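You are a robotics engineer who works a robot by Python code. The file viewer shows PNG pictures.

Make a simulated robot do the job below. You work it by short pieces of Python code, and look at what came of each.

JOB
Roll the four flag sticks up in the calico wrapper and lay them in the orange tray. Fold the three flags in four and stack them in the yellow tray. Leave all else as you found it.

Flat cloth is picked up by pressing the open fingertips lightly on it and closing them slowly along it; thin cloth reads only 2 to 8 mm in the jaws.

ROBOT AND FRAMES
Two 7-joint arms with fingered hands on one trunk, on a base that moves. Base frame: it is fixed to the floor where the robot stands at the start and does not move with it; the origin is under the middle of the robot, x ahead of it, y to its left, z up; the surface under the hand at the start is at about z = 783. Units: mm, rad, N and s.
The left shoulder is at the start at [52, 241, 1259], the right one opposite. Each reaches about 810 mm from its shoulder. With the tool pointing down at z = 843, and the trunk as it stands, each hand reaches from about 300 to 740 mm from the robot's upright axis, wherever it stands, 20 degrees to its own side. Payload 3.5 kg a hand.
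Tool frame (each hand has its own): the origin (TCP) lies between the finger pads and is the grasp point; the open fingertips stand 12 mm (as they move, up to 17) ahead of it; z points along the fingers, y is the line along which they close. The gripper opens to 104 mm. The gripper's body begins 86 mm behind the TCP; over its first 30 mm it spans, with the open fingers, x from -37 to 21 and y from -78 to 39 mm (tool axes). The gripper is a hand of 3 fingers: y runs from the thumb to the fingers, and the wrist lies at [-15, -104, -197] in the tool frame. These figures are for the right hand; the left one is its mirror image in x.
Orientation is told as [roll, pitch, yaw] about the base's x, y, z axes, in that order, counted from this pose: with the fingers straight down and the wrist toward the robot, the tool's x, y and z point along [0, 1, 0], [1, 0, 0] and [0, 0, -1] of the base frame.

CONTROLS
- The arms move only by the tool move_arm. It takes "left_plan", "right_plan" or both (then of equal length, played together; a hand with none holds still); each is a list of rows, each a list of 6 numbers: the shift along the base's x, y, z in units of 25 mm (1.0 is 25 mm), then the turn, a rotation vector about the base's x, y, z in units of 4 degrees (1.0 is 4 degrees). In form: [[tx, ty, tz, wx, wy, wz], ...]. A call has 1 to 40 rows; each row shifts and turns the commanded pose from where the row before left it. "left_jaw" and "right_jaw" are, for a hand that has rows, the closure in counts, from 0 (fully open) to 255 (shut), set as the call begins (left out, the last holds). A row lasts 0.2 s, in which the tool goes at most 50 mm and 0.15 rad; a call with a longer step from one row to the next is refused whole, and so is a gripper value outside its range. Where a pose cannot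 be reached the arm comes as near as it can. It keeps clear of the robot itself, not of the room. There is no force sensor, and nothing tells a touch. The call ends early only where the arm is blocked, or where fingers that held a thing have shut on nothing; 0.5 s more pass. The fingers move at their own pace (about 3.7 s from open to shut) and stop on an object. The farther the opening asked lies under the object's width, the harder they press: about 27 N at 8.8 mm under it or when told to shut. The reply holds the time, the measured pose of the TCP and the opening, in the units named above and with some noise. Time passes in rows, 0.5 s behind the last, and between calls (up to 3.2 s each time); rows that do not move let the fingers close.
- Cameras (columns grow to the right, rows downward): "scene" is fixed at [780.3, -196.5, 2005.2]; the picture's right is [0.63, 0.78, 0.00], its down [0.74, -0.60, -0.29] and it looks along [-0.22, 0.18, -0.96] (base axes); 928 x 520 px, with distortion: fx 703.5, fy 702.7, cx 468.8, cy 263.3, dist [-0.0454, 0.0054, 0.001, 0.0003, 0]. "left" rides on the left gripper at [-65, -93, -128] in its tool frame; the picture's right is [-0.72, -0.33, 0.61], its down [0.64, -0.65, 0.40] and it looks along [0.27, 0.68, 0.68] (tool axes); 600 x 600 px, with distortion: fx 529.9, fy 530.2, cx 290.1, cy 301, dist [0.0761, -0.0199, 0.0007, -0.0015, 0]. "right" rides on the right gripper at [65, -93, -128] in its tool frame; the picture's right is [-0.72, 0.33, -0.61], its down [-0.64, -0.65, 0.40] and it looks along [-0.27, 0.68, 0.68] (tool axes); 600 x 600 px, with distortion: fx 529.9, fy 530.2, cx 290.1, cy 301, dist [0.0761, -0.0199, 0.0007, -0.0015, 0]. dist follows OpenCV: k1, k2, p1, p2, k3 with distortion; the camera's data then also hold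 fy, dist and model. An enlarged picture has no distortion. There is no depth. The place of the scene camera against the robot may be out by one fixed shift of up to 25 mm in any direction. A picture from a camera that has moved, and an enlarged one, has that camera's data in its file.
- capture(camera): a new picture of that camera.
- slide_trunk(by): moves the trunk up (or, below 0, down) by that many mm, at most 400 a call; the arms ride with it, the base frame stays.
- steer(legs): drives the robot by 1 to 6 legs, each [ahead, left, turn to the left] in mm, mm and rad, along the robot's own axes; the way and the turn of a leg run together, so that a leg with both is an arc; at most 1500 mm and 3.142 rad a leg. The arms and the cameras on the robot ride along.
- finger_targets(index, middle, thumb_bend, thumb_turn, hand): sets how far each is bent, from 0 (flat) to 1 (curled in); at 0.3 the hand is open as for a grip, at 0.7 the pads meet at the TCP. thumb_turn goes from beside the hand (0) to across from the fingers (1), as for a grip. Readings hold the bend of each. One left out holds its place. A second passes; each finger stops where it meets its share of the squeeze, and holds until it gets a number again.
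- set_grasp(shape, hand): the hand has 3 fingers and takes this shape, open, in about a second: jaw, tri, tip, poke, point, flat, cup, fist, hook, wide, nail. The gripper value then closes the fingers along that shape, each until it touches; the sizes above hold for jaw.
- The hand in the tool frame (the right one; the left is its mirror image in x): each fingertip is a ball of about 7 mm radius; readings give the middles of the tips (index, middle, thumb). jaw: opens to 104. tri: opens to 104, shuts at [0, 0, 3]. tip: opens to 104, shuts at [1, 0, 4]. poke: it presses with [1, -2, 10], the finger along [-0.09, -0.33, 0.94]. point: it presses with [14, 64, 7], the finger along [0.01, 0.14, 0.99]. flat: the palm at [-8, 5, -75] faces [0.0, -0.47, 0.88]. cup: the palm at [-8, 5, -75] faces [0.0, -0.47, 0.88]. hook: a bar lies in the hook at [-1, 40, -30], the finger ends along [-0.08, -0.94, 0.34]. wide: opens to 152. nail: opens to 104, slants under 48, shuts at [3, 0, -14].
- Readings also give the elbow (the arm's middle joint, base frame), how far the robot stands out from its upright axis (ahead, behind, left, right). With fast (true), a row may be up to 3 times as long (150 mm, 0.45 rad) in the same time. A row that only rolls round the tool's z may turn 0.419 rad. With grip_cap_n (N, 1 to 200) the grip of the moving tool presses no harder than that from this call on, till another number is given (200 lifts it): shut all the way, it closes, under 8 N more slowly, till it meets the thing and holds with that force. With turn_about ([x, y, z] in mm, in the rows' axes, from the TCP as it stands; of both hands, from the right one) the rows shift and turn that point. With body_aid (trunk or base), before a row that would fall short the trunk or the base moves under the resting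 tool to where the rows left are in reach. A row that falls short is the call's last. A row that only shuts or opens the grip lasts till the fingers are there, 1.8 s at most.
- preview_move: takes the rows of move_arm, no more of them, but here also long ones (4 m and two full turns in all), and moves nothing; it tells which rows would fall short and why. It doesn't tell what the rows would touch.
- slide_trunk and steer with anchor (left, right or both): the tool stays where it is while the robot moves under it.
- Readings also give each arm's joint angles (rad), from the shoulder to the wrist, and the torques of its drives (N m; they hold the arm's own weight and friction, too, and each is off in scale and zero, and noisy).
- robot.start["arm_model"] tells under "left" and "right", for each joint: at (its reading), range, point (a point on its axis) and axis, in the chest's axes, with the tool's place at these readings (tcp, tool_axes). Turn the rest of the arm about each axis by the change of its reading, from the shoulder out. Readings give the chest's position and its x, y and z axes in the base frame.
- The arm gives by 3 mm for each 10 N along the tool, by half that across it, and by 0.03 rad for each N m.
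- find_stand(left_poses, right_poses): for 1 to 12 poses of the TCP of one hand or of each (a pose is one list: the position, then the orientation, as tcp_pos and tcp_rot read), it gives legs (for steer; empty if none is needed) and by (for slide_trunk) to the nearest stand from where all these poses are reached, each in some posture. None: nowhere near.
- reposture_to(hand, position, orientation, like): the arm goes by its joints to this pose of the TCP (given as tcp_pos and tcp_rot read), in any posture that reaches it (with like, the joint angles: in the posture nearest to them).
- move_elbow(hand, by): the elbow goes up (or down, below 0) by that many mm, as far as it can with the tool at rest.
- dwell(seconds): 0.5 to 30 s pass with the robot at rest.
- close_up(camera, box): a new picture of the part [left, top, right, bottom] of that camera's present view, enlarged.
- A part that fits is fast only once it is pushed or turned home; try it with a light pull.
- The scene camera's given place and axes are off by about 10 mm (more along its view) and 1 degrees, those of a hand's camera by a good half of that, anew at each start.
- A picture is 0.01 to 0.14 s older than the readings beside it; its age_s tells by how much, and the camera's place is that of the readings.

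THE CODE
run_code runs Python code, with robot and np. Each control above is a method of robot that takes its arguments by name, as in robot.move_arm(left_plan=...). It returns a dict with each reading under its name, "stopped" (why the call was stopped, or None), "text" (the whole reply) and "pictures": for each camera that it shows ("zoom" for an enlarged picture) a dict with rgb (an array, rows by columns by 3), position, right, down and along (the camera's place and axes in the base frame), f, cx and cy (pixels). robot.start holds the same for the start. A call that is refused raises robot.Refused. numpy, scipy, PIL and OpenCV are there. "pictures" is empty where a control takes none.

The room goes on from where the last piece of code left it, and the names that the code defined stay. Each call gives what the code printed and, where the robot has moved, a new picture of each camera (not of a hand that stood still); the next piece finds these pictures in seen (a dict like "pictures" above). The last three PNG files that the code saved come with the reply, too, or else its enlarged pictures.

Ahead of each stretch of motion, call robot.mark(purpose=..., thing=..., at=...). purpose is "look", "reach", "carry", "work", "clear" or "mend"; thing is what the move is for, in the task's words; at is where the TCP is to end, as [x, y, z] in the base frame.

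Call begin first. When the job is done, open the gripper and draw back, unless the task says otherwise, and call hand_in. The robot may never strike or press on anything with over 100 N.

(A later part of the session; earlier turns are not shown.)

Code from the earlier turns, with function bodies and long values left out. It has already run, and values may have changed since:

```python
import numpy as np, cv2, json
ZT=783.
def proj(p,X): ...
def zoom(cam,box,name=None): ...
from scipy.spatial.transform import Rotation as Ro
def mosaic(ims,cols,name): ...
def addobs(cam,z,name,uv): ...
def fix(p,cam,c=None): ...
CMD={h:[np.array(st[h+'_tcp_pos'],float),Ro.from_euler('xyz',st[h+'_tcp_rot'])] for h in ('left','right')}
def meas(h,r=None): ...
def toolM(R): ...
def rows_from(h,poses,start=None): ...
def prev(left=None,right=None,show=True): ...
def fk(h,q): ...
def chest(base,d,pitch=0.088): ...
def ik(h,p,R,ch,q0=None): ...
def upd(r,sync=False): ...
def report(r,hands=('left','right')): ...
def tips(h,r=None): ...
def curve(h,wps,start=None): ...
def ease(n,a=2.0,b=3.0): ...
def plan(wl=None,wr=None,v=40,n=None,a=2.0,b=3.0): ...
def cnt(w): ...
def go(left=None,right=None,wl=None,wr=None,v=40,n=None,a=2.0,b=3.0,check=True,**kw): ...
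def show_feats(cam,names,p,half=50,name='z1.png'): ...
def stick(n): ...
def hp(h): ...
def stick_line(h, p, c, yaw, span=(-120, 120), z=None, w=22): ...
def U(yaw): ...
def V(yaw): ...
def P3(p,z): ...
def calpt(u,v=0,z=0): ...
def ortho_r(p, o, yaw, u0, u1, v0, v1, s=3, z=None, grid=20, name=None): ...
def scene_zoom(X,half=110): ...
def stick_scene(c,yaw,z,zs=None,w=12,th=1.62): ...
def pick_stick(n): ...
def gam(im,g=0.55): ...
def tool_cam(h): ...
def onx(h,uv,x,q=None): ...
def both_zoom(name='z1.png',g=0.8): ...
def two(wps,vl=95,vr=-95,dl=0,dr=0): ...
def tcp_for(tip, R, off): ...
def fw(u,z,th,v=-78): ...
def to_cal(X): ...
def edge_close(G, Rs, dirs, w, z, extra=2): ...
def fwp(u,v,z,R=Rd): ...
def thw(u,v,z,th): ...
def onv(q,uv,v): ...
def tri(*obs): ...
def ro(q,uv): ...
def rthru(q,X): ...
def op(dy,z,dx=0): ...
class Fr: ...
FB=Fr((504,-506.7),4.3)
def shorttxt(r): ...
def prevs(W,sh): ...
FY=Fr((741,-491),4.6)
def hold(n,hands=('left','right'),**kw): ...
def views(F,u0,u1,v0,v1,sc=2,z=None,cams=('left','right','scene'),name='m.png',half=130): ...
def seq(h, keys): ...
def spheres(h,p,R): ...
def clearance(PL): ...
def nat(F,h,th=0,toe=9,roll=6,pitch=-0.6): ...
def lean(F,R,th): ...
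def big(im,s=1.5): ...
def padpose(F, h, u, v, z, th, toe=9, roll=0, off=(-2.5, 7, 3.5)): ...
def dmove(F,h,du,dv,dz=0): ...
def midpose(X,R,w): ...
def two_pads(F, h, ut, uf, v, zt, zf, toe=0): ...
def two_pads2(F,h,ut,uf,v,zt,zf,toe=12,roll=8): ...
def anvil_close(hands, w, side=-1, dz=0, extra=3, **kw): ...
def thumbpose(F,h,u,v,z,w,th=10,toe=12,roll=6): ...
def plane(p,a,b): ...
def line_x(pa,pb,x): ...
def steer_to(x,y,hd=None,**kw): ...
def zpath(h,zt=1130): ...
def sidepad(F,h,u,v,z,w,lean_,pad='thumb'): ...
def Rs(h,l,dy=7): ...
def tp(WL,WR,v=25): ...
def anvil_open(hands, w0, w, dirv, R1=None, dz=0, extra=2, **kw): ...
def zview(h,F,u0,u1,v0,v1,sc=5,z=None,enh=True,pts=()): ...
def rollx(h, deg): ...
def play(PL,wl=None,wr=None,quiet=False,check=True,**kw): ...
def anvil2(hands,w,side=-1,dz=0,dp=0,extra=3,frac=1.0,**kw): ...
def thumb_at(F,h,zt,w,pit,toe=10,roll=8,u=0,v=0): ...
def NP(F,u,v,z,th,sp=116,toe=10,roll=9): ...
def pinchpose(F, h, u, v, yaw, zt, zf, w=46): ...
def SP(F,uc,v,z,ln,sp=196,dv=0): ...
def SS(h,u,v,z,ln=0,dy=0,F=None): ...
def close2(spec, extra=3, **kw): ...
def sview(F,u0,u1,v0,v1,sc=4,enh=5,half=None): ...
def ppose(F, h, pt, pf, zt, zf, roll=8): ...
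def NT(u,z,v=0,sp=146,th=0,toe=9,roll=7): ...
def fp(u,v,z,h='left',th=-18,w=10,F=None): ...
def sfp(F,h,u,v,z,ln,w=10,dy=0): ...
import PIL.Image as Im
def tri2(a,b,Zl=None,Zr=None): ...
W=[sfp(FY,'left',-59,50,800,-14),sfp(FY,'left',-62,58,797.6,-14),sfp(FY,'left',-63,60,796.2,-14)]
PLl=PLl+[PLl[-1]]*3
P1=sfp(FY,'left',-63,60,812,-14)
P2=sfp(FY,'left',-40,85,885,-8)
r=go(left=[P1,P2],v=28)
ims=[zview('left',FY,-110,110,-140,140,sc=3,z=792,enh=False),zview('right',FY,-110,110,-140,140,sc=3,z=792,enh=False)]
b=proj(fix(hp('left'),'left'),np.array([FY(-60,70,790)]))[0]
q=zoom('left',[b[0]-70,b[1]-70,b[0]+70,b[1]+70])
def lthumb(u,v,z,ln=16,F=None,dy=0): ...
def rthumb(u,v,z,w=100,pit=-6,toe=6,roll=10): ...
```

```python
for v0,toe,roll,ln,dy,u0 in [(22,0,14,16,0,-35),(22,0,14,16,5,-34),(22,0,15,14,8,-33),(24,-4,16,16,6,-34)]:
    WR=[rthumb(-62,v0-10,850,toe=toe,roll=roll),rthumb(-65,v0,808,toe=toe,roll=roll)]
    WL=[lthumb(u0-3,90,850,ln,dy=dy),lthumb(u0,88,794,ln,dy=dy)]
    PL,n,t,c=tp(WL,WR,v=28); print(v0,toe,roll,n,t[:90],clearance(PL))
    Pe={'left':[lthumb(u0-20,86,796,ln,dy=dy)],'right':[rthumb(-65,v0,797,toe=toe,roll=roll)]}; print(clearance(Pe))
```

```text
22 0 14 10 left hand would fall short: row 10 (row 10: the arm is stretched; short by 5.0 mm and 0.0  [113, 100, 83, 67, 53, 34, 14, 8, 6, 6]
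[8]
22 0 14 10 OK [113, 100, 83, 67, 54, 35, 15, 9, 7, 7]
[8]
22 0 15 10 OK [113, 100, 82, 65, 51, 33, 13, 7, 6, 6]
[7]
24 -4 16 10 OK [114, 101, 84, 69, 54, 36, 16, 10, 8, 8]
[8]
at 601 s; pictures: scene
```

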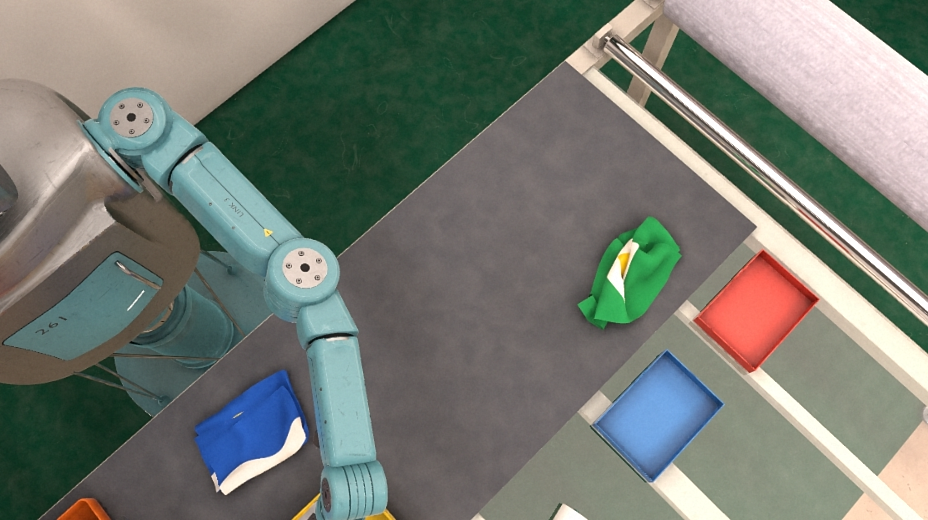

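```python
RT=lambda u,v,z: rthumb(u,v,z,toe=0,roll=14); LT=lambda u,v,z: lthumb(u,v,z,16,dy=6)
WR=[RT(-58,5,855),RT(-63,21,810)]; WL=[LT(-37,92,850),LT(-34,89,808)]
PL,n,t,c=tp(WL,WR,v=20); print(n,t,c)
robot.mark(purpose='work',thing='red flag: draw the top flank over the lower corners',at=[float(x) for x in WL[-1][0]])
r=play(PL,wr=100)
for h in ('left','right'): print([FY.inv(t).round(1) for t in tips(h)])
ims=[zview('left',FY,-110,30,-30,130,sc=5,z=792,enh=False,pts=[(-34,89),(-63,21)]),zview('right',FY,-110,30,-30,130,sc=5,z=792,enh=False,pts=[(-34,89),(-63,21)])]
mosaic(ims,2,'m.png')
```

```text
13 OK 12
left t=604.8 [ 701.8 -417.1  814.3] rpy [  0.  -16.  -79.7] err [ 0.1 -0.2 -0.6] w 9.2 tips [[698.0, -430.5, 814.6], [714.7, -427.3, 813.0], [700.2, -405.2, 807.4]] elbow [418.0, -210.0, 1020.0]
right t=604.8 [ 733.9 -471.4  819.2] rpy [14.1 -6.   4.4] err [ 0.8 -0.1  0.1] w 95.2 tips [[790.3, -460.7, 823.7], [790.7, -477.2, 820.2], [676.6, -474.9, 811.2]] elbow [455.0, -772.0, 1012.0]
[array([-38. ,  63.7, 814.6]), array([-21.1,  65.6, 813. ]), array([-33.8,  88.8, 807.4])]
[array([ 51.6,  26.3, 823.7]), array([ 50.7,   9.8, 820.2]), array([-62.9,  21.2, 811.2])]
at 605 s; pictures: scene, right, left, m.png
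```

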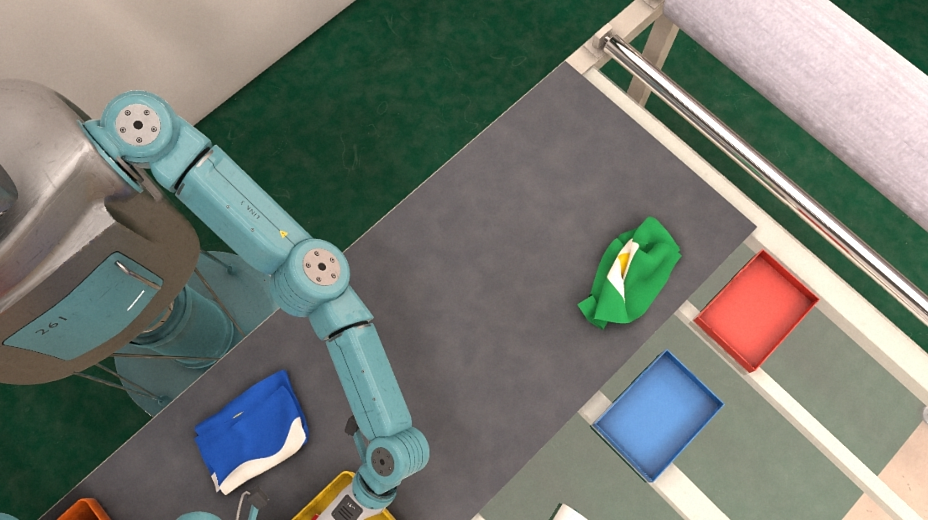

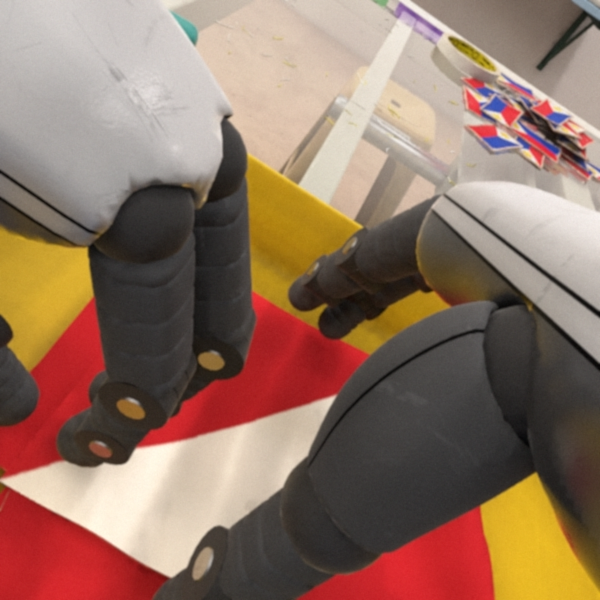

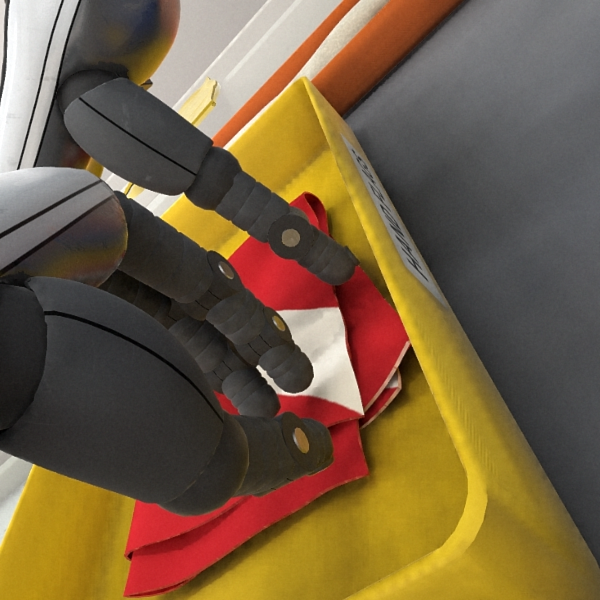

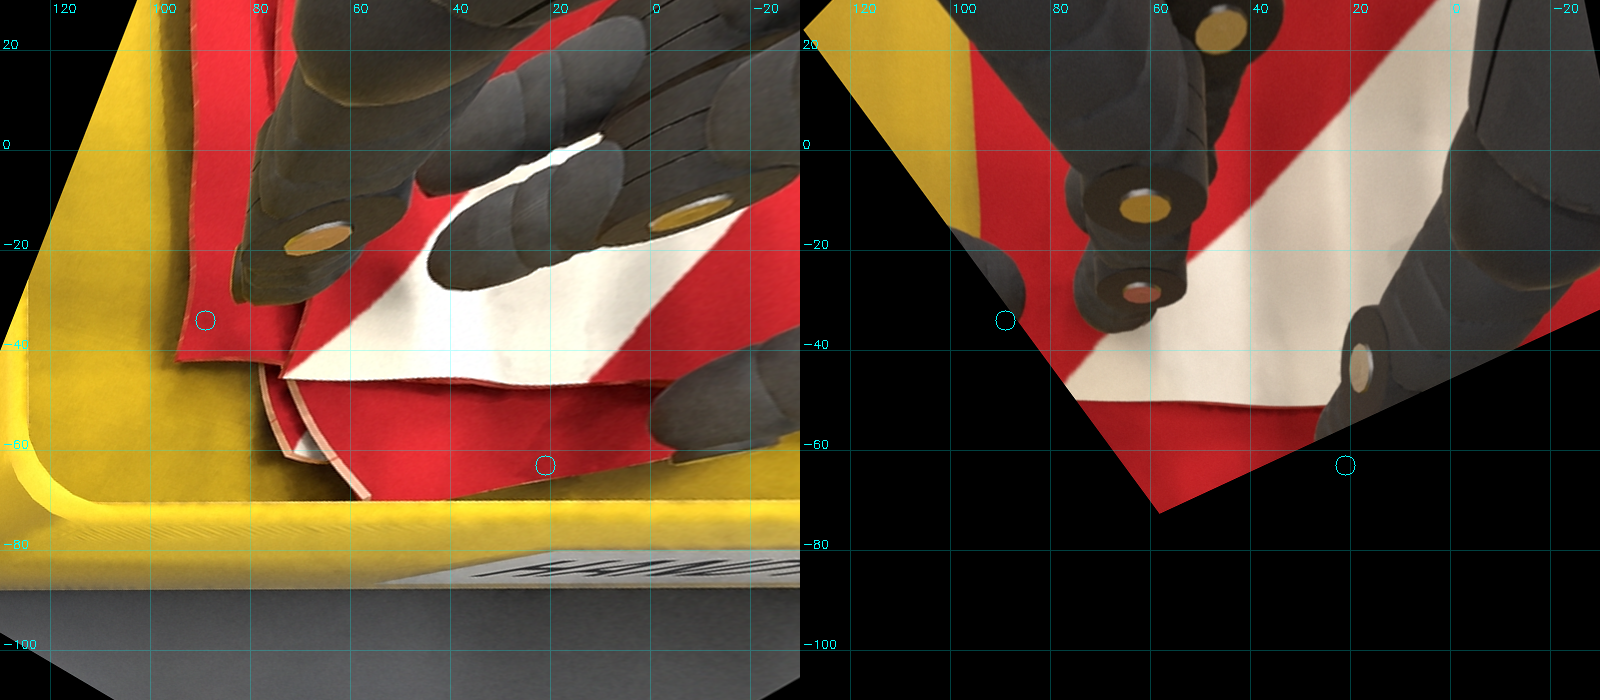

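```python
r=go(left=[LT(-34,86.5,794.6)],right=[RT(-66,22,793.8)],v=8)
for h in ('left','right'): print(r[h+'_fingertips'],[FY.inv(t).round(1) for t in tips(h)])
```

```text
left t=606.1 [ 701.9 -419.7  803.5] rpy [  0.1 -16.  -79.7] err [ 0.  -0.3  2. ] w 10.0 tips [[698.1, -433.1, 803.7], [714.8, -429.9, 802.3], [700.2, -409.0, 798.2]] elbow [418.0, -218.0, 1018.0]
right t=606.1 [ 730.1 -470.8  803.4] rpy [14.1 -6.1  4.4] err [ 0.1 -0.2  0.5] w 95.2 tips [[786.5, -460.1, 808.0], [787.5, -477.0, 804.0], [672.8, -474.3, 795.3]] elbow [451.0, -770.0, 1004.0]
[[-6.1, 12.1, 3.2], [10.9, 11.5, 4.6], [0.2, -11.9, 2.1]] [array([-38.1,  61.1, 803.7]), array([-21.2,  63. , 802.3]), array([-34.1,  85. , 798.2])]
[[5.8, 57.2, 3.0], [-11.6, 56.5, 2.7], [0.4, -57.9, 2.1]] [array([ 47.8,  27.2, 808. ]), array([ 47.5,  10.2, 804. ]), array([-66.6,  22.1, 795.3])]
at 606 s; pictures: scene, right, left
```

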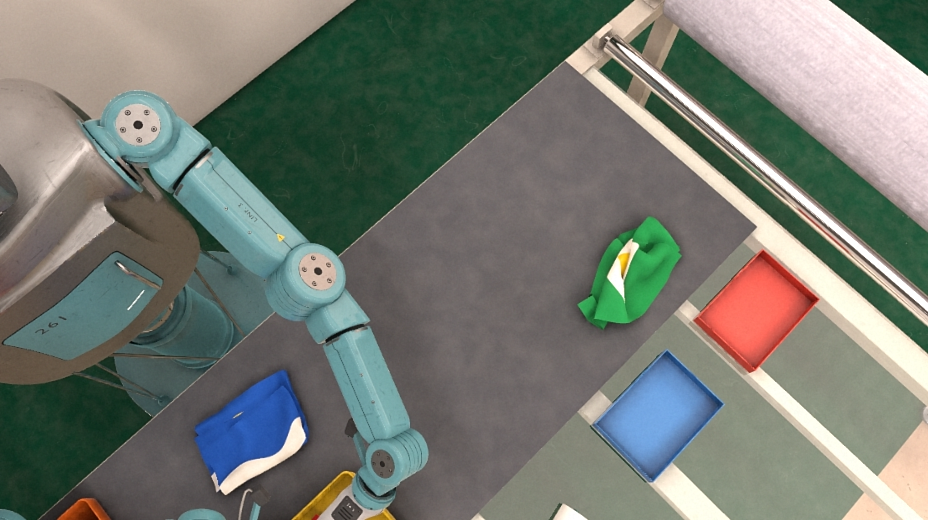

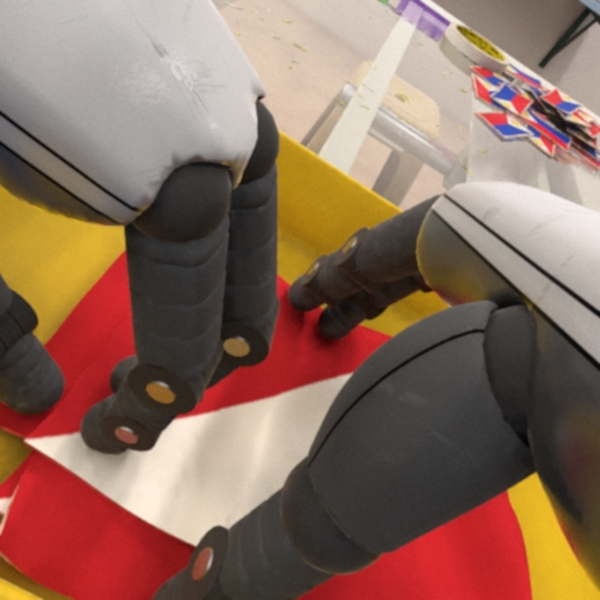

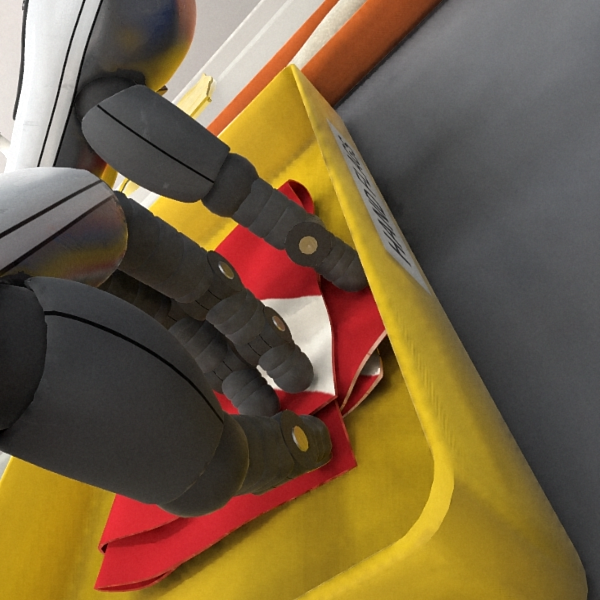

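```python
Rr=rthumb(-66,22,793.2,toe=0,roll=14,pit=-9)
PL={'left':seq('left',[(1,*LT(-34,86.5,796)),(6,*LT(-56,86.5,795.8)),(2,*LT(-56,86.5,795.8))]),'right':seq('right',[(1,*Rr),(8,*Rr)])}
print(clearance(PL))
r=play(PL)
for h in ('left','right'): print(r[h+'_fingertips'],[FY.inv(t).round(1) for t in tips(h)])
ims=[zview('left',FY,-110,100,-110,130,sc=3.5,z=792,enh=False),zview('right',FY,-110,100,-110,130,sc=3.5,z=792,enh=False)]
mosaic(ims,2,'m.png')
```

```text
[9, 8, 8, 7, 7, 7, 8, 8, 8]
left t=608.1 [ 680.  -421.8  803.2] rpy [  0.  -16.  -79.7] err [ 0.  -0.7  0.5] w 7.2 tips [[676.7, -434.8, 801.9], [693.4, -431.4, 803.0], [678.6, -412.4, 798.1]] elbow [402.0, -185.0, 1000.0]
right t=608.1 [ 729.8 -471.2  805.9] rpy [14.2 -8.9  4.4] err [ 0.4 -0.6  0.7] w 93.8 tips [[785.9, -460.5, 813.3], [787.1, -477.4, 809.2], [673.6, -475.3, 795.2]] elbow [448.0, -776.0, 999.0]
[[-5.6, 11.4, 4.6], [11.5, 11.3, 3.4], [0.3, -10.5, 2.3]] [array([-59.6,  61.1, 801.9]), array([-42.6,  63.3, 803. ]), array([-55.9,  83.3, 798.1])]
[[5.8, 57.2, 3.0], [-11.6, 56.5, 2.7], [-0.2, -57.3, 1.9]] [array([ 47.2,  26.8, 813.3]), array([ 47.1,   9.9, 809.2]), array([-65.9,  21.1, 795.2])]
at 609 s; pictures: scene, left, m.png
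```

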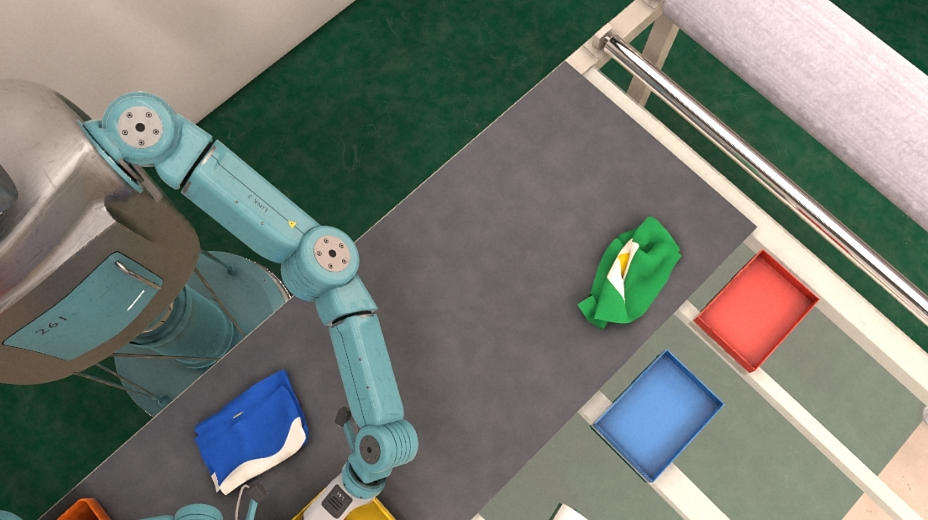

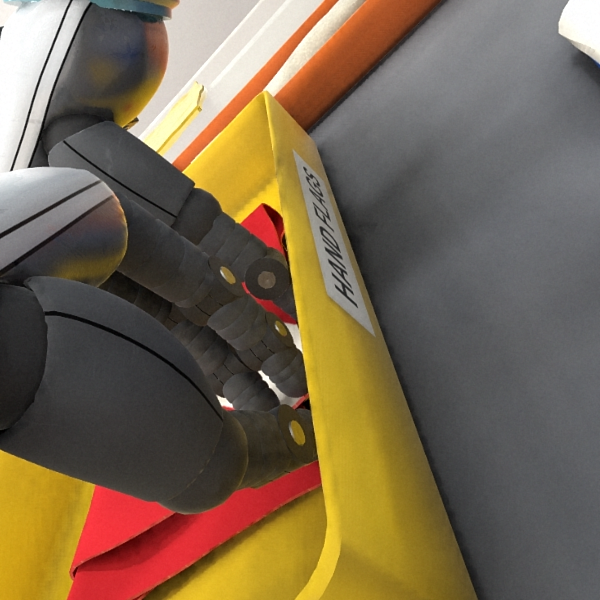

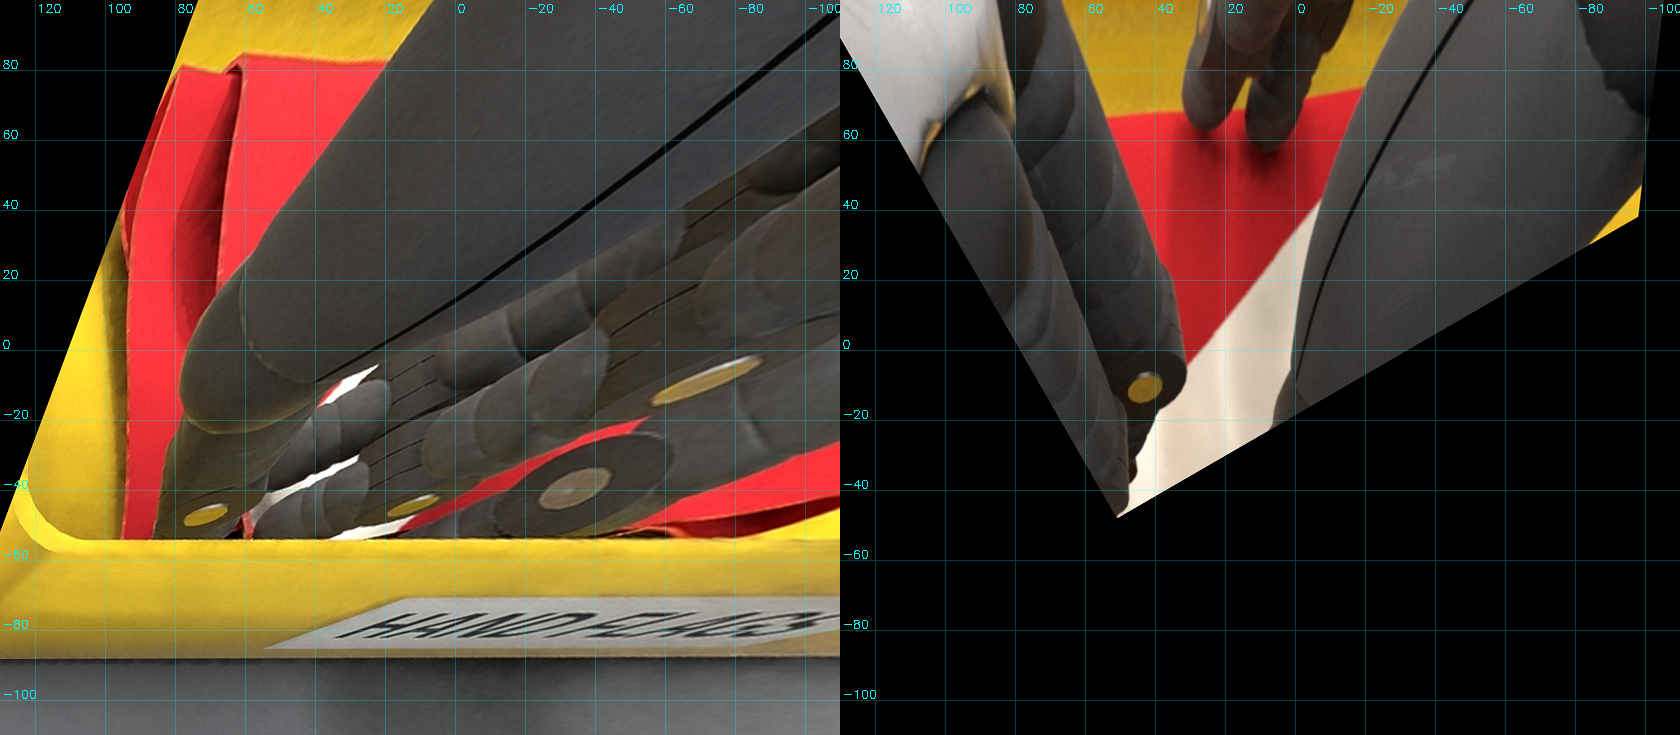

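```python
WL=[LT(-56,86.5,812),lthumb(-45,105,890,0,dy=2)]
WR=[rthumb(-64,21,812,toe=0,roll=14,pit=-9),rthumb(-70,0,860,toe=3,roll=12,pit=-5),(FY(-85,-90,905),nat(FY,'right',0,8,7,0))]
PL,n,t,c=tp(WL,WR,v=26); print(n,t,clearance(PL))
robot.mark(purpose='clear',thing='red flag',at=[float(x) for x in WL[-1][0]])
r=play(PL,wr=46)
ims=[zview('left',FY,-110,110,-140,140,sc=3,z=792,enh=False),zview('right',FY,-110,110,-140,140,sc=3,z=792,enh=False)]
mosaic(ims,2,'m.png')
```

```text
10 OK [8, 10, 14, 27, 46, 59, 75, 88, 97, 100]
left t=610.9 [ 688.3 -403.6  894.1] rpy [  0.    0.  -83.2] err [-0.5 -0.3  0.8] w 8.4 tips [[684.3, -416.8, 889.8], [700.9, -415.9, 890.0], [686.7, -392.0, 891.4]] elbow [432.0, -193.0, 1076.0]
right t=610.9 [ 663.  -587.4  905.2] rpy [ 7.3  0.  12.6] err [-0.5  0.1  0.2] w 46.2 tips [[690.9, -574.7, 901.7], [694.5, -591.6, 899.2], [632.2, -593.5, 901.8]] elbow [435.0, -892.0, 1064.0]
at 611 s; pictures: scene, right, left, m.png
```

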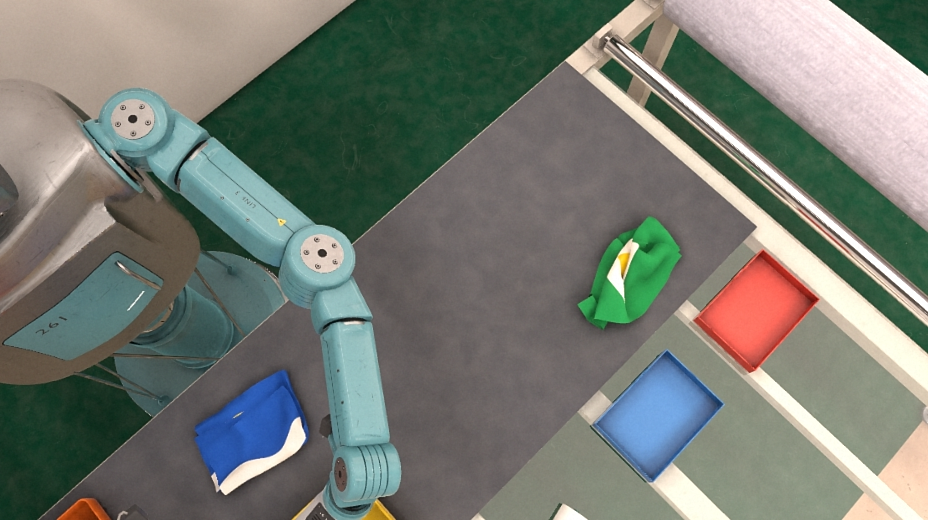

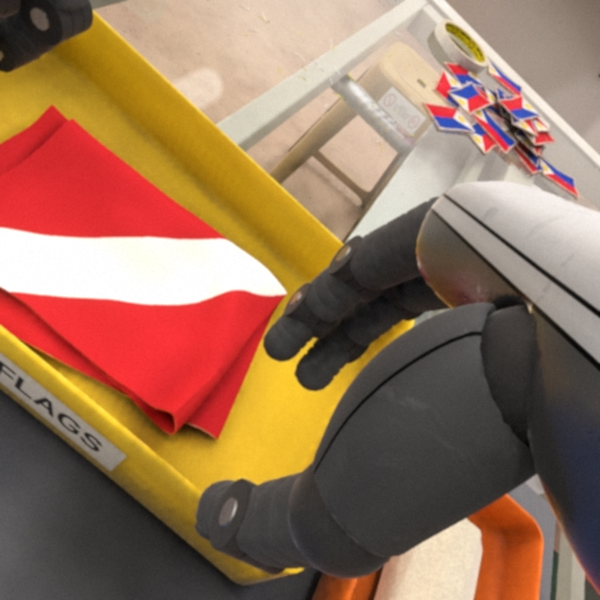

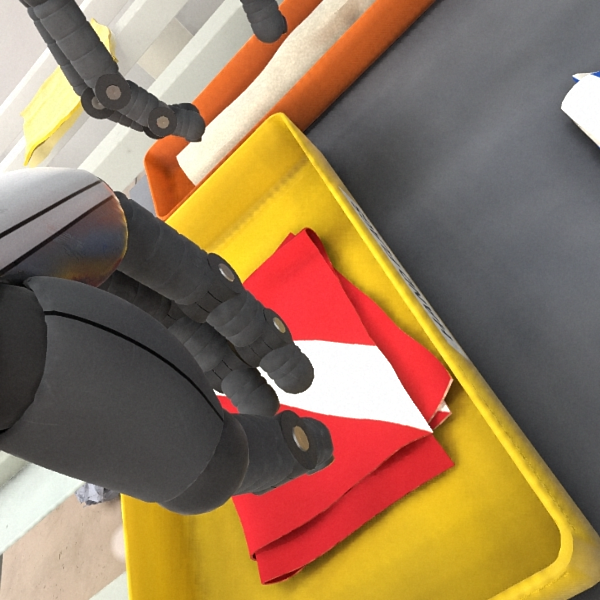

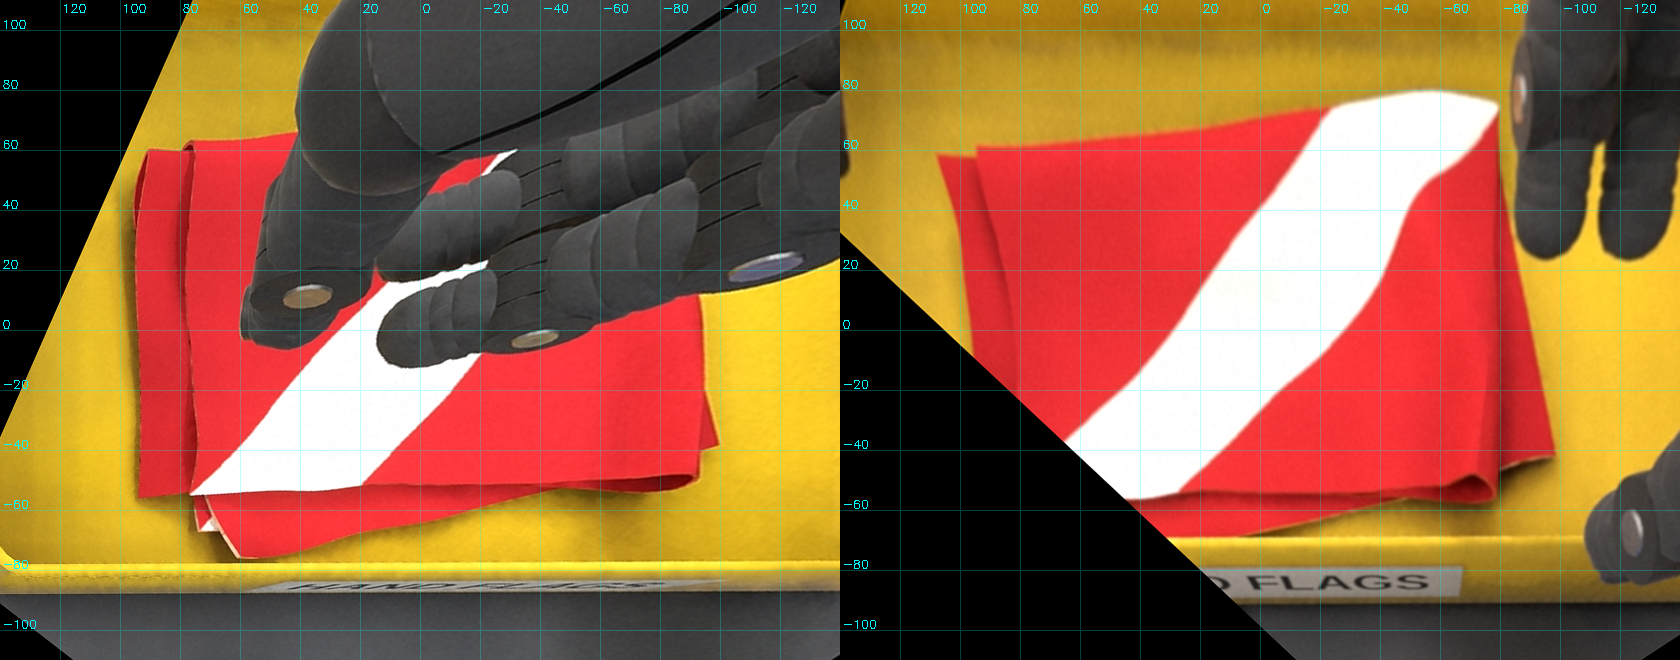

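```python
ims=[sview(FB,-130,110,-80,220,sc=3.3,enh=3)]
q=scene_zoom(FB(-15,70,ZT),75); ims.append(cv2.resize(q['rgb'],(990,792)) if False else q['rgb'])
mosaic(ims,2,'m.png')
q=scene_zoom(np.array([688,238,ZT]),75); Im.fromarray(q['rgb']).resize((q['rgb'].shape[1]*2,q['rgb'].shape[0]*2),Im.LANCZOS).save('g.png')
```

```text
at 611 s; pictures: m.png, g.png
```

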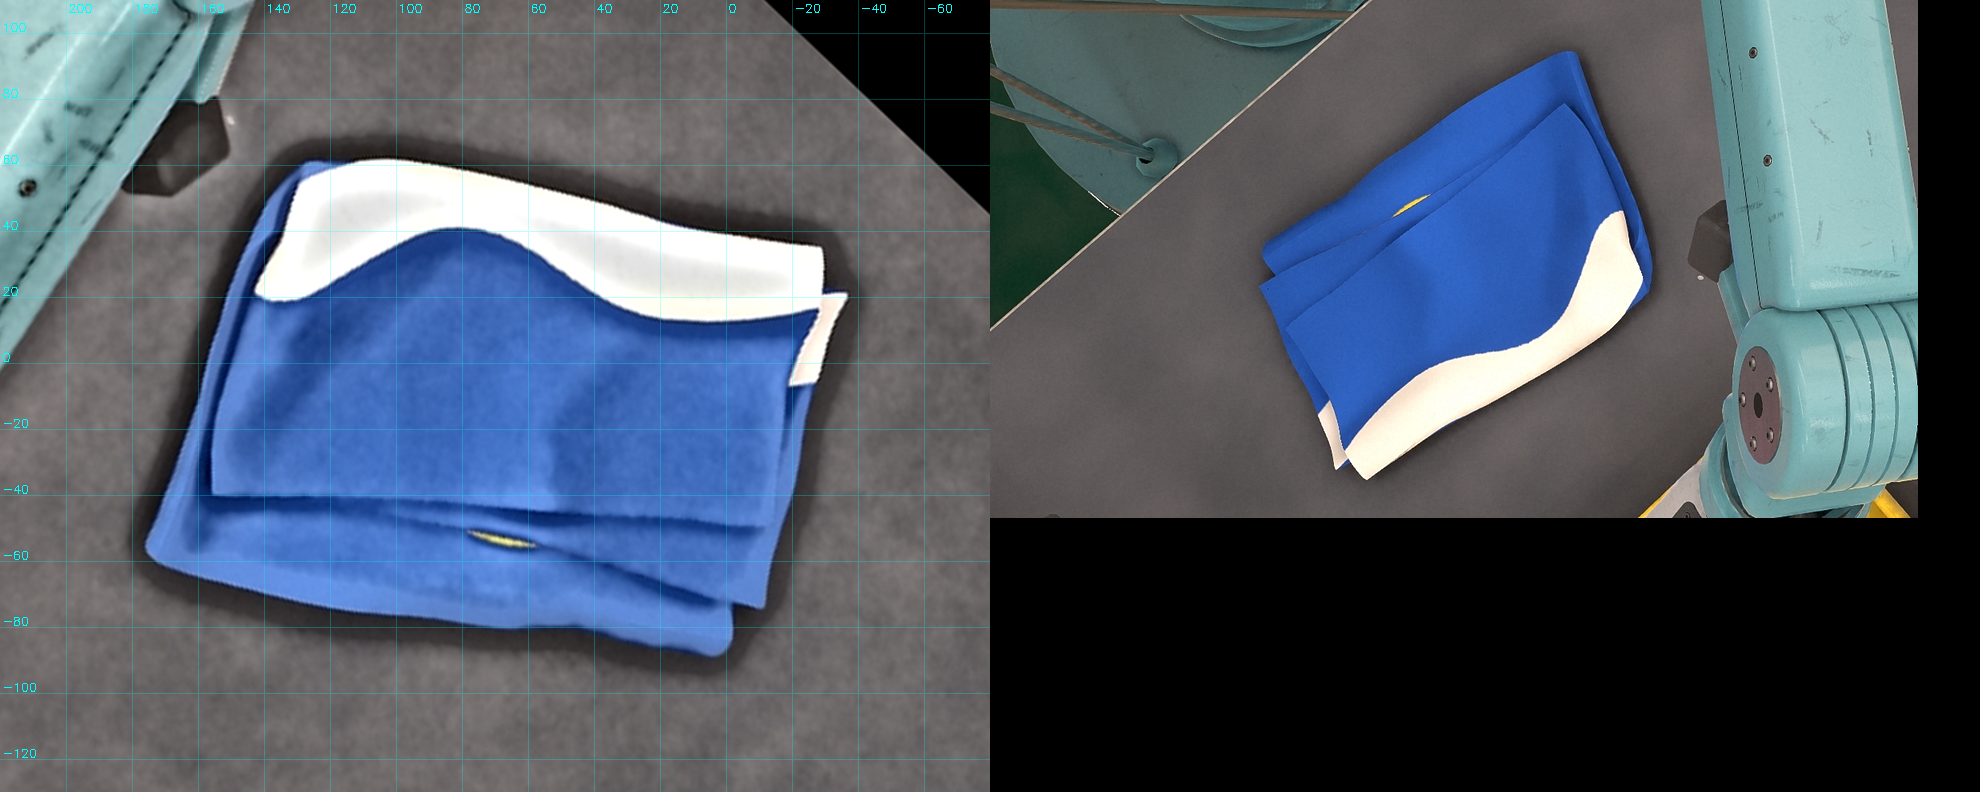

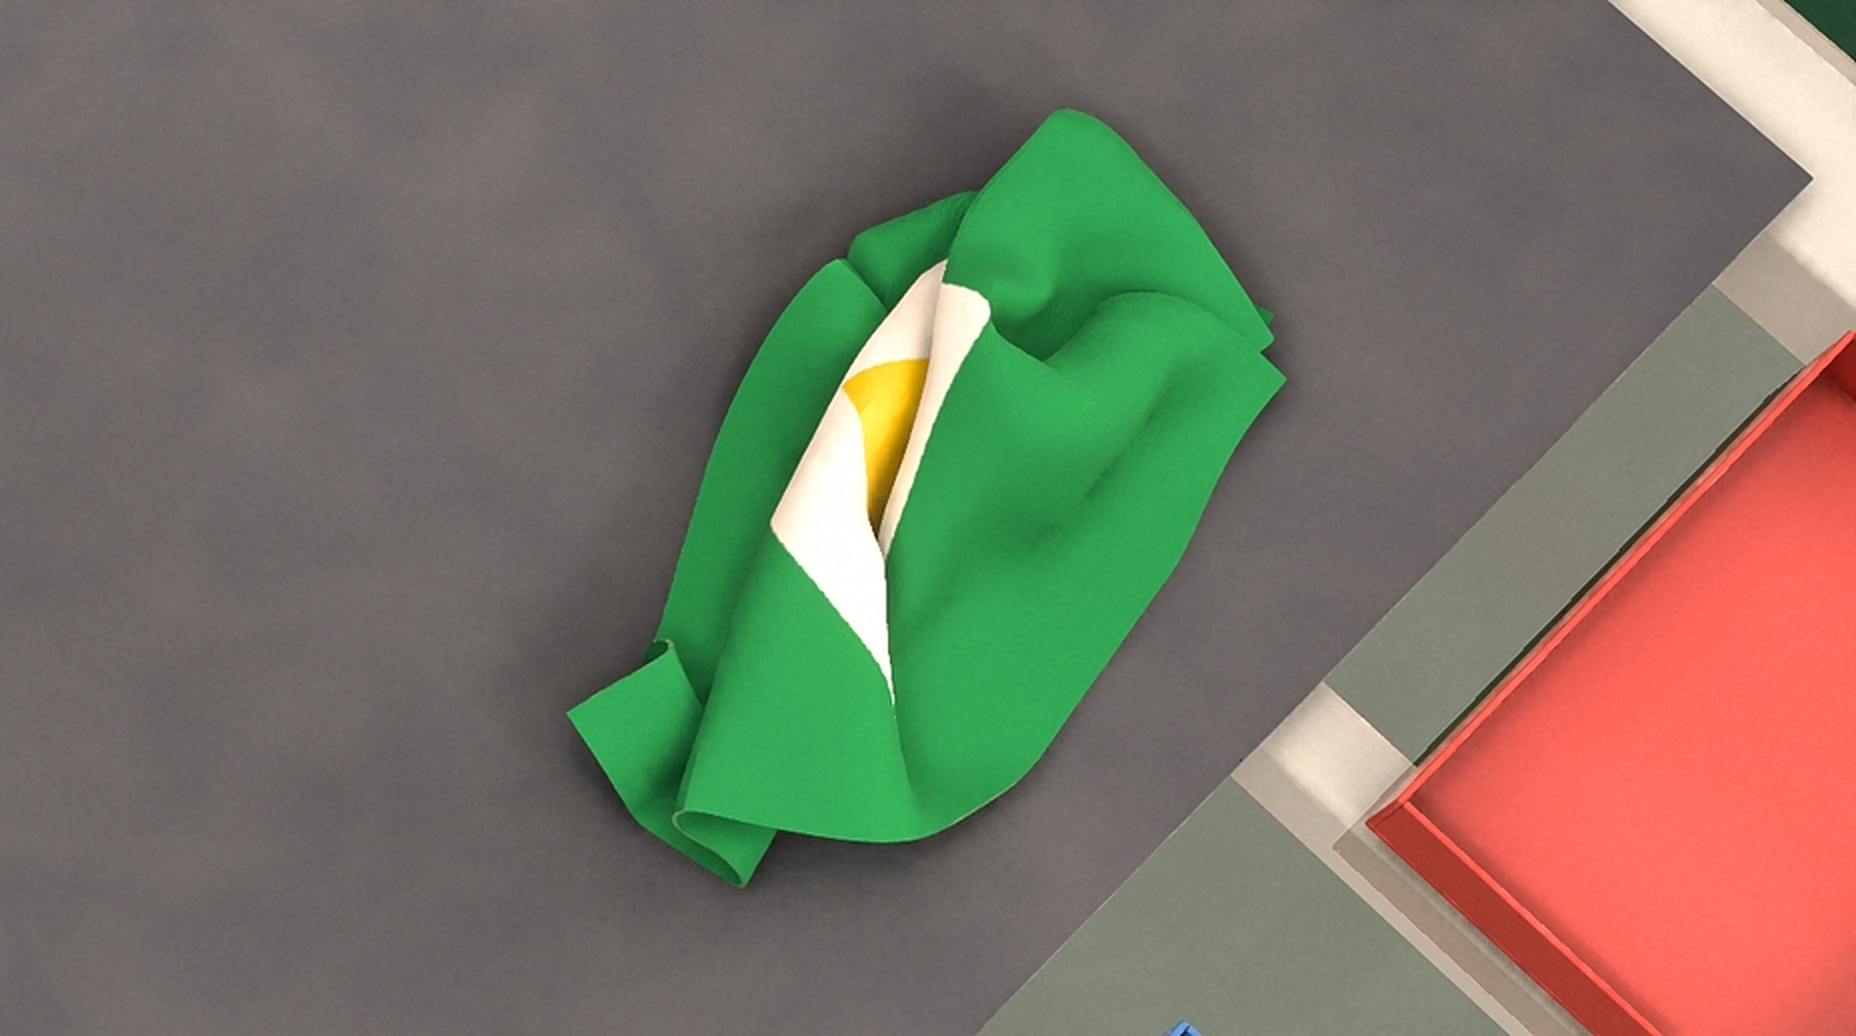

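```python
def lift(P,dz): return (np.array(P[0])+[0,0,dz],P[1])
PLp,wl=ppose(FB,'left',(-32,142),(26,127),792.1,791.3); PRp,wr=ppose(FB,'right',(-63,5),(-3,-4),793,791.3)
print(wl,wr,PLp[0],PRp[0])
mid=lambda h,P,f,dz: ((1-f)*CMD[h][0]+f*P[0]+[0,0,dz],Ro.from_rotvec((P[1]*CMD[h][1].inv()).as_rotvec()*min(1,f*1.2))*CMD[h][1])
WL=[mid('left',lift(PLp,40),0.6,25),lift(PLp,40)]; WR=[mid('right',lift(PRp,40),0.6,20),lift(PRp,40)]
PL,n,t,c=tp(WL,WR,v=32); print(n,t,clearance(PL))
if t=='OK' and c>4:
    robot.mark(purpose='reach',thing='blue flag',at=[float(x) for x in PRp[0]])
    r=play(PL,wl=wl,wr=wr)
    pts=[(-32,142),(26,127),(-63,5),(-3,-4)]
    mosaic([zview(h,FB,-110,90,-60,200,sc=3.5,z=789,pts=pts) for h in('left','right')],2,'m.png')
```

```text
44.38972745734183 45.16573556070519 [ 489.06853811 -377.47608475  796.08162793] [ 470.49218002 -503.6805096   796.53231171]
14 OK [99, 96, 93, 90, 89, 88, 87, 86, 86, 73, 58, 46, 39, 37]
left t=614.1 [ 488.7 -377.9  835.8] rpy [ -7.9  -1.5 -20.7] err [-0.4 -0.4 -0.3] w 41.6 tips [[514.0, -393.1, 833.4], [521.2, -379.5, 831.3], [460.7, -368.5, 832.1]] elbow [304.0, -38.0, 1017.0]
right t=614.1 [ 470.4 -504.   836.5] rpy [ 8.  -0.5  6. ] err [-0.1 -0.3 -0. ] w 45.6 tips [[499.6, -494.5, 833.3], [501.2, -511.7, 830.6], [439.1, -506.5, 832.8]] elbow [431.0, -827.0, 989.0]
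at 614 s; pictures: scene, right, left, m.png
```

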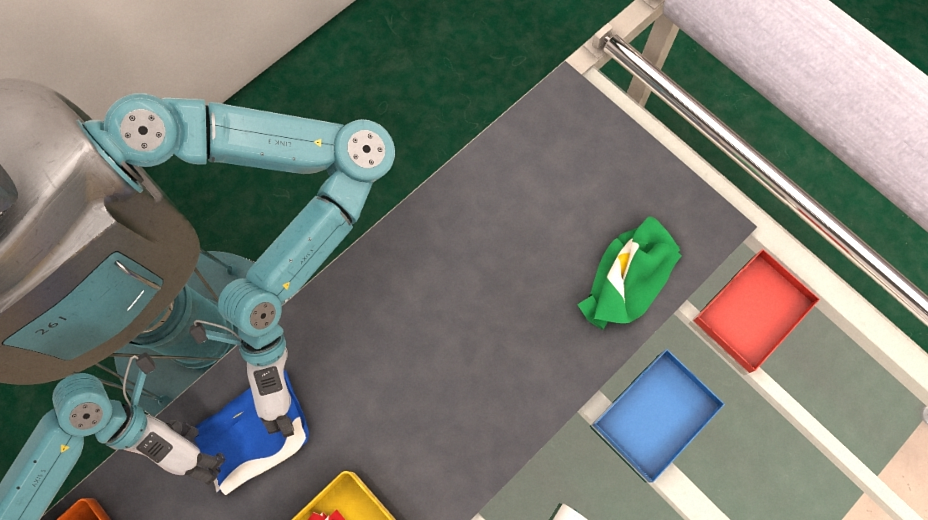

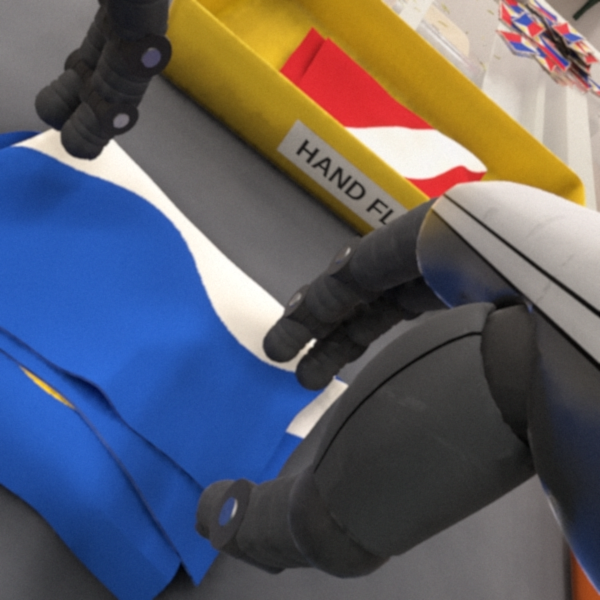

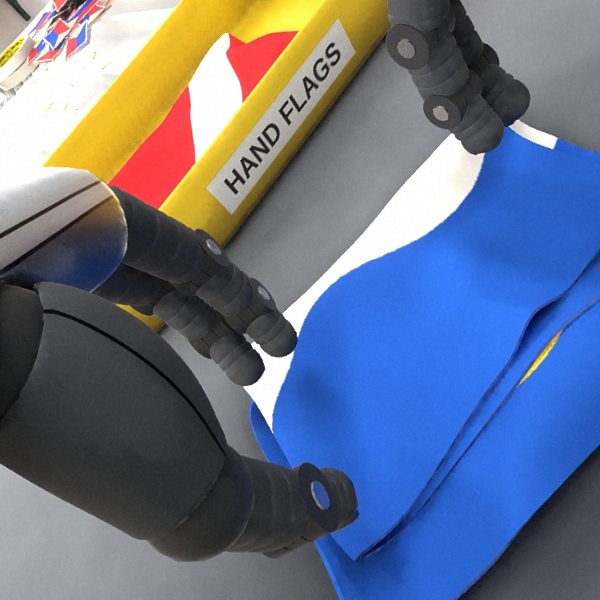

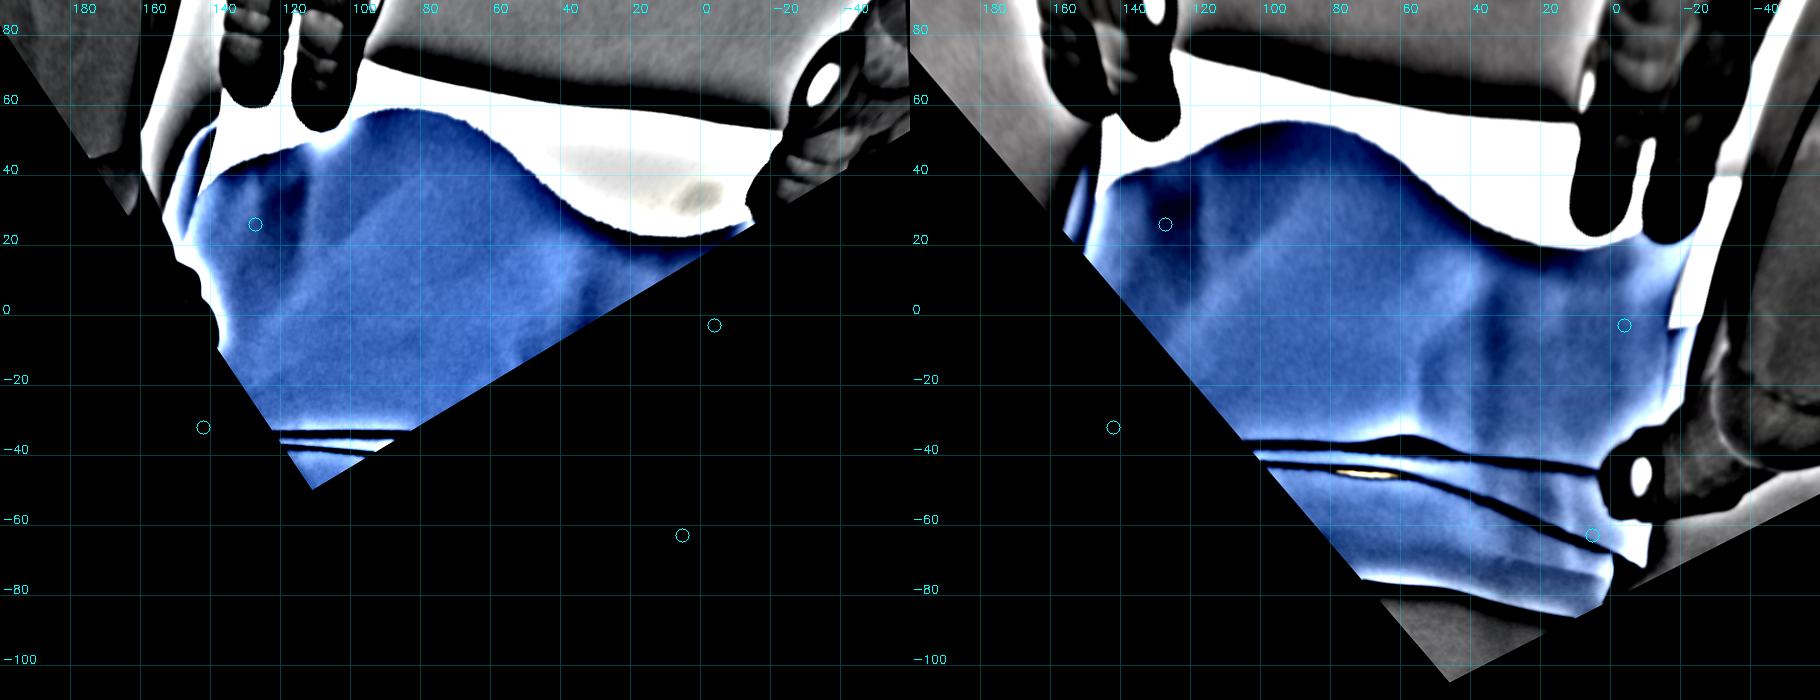

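```python
PLp,wl=ppose(FB,'left',(-29,141),(28,126),792.1,791.3); PRp,wr=ppose(FB,'right',(-60,4),(0,-4),793,791.3)
r=go(left=[lift(PLp,8),PLp],right=[lift(PRp,8),PRp],v=14)
for h in ('left','right'): print(r[h+'_fingertips'],[FB.inv(t).round(1) for t in tips(h)])
```

```text
left t=615.8 [ 491.2 -379.6  798.7] rpy [ -7.8  -1.6 -21.3] err [-0.4 -1.3  2.6] w 45.2 tips [[516.4, -395.1, 796.3], [522.0, -381.8, 794.2], [462.7, -369.2, 796.1]] elbow [297.0, -43.0, 1001.0]
right t=615.8 [ 474.3 -503.9  798.6] rpy [ 7.9 -0.8  7. ] err [0.9 0.1 2.1] w 45.6 tips [[503.4, -494.0, 795.6], [504.6, -510.9, 795.6], [443.1, -506.9, 794.7]] elbow [422.0, -834.0, 978.0]
[[-4.8, 29.0, 3.9], [9.8, 29.3, 4.0], [-0.4, -30.4, 1.8]] [array([ 20.7, 110.4, 796.3]), array([ 27.3, 123.2, 794.2]), array([-30.9, 140.2, 796.1])]
[[5.8, 30.0, 4.3], [-11.0, 29.2, 1.9], [0.3, -31.4, 3.5]] [array([3.000e-01, 1.280e+01, 7.956e+02]), array([ 3.000e-01, -4.200e+00,  7.956e+02]), array([-60.8,   4.3, 794.7])]
at 616 s; pictures: scene, right, left
```

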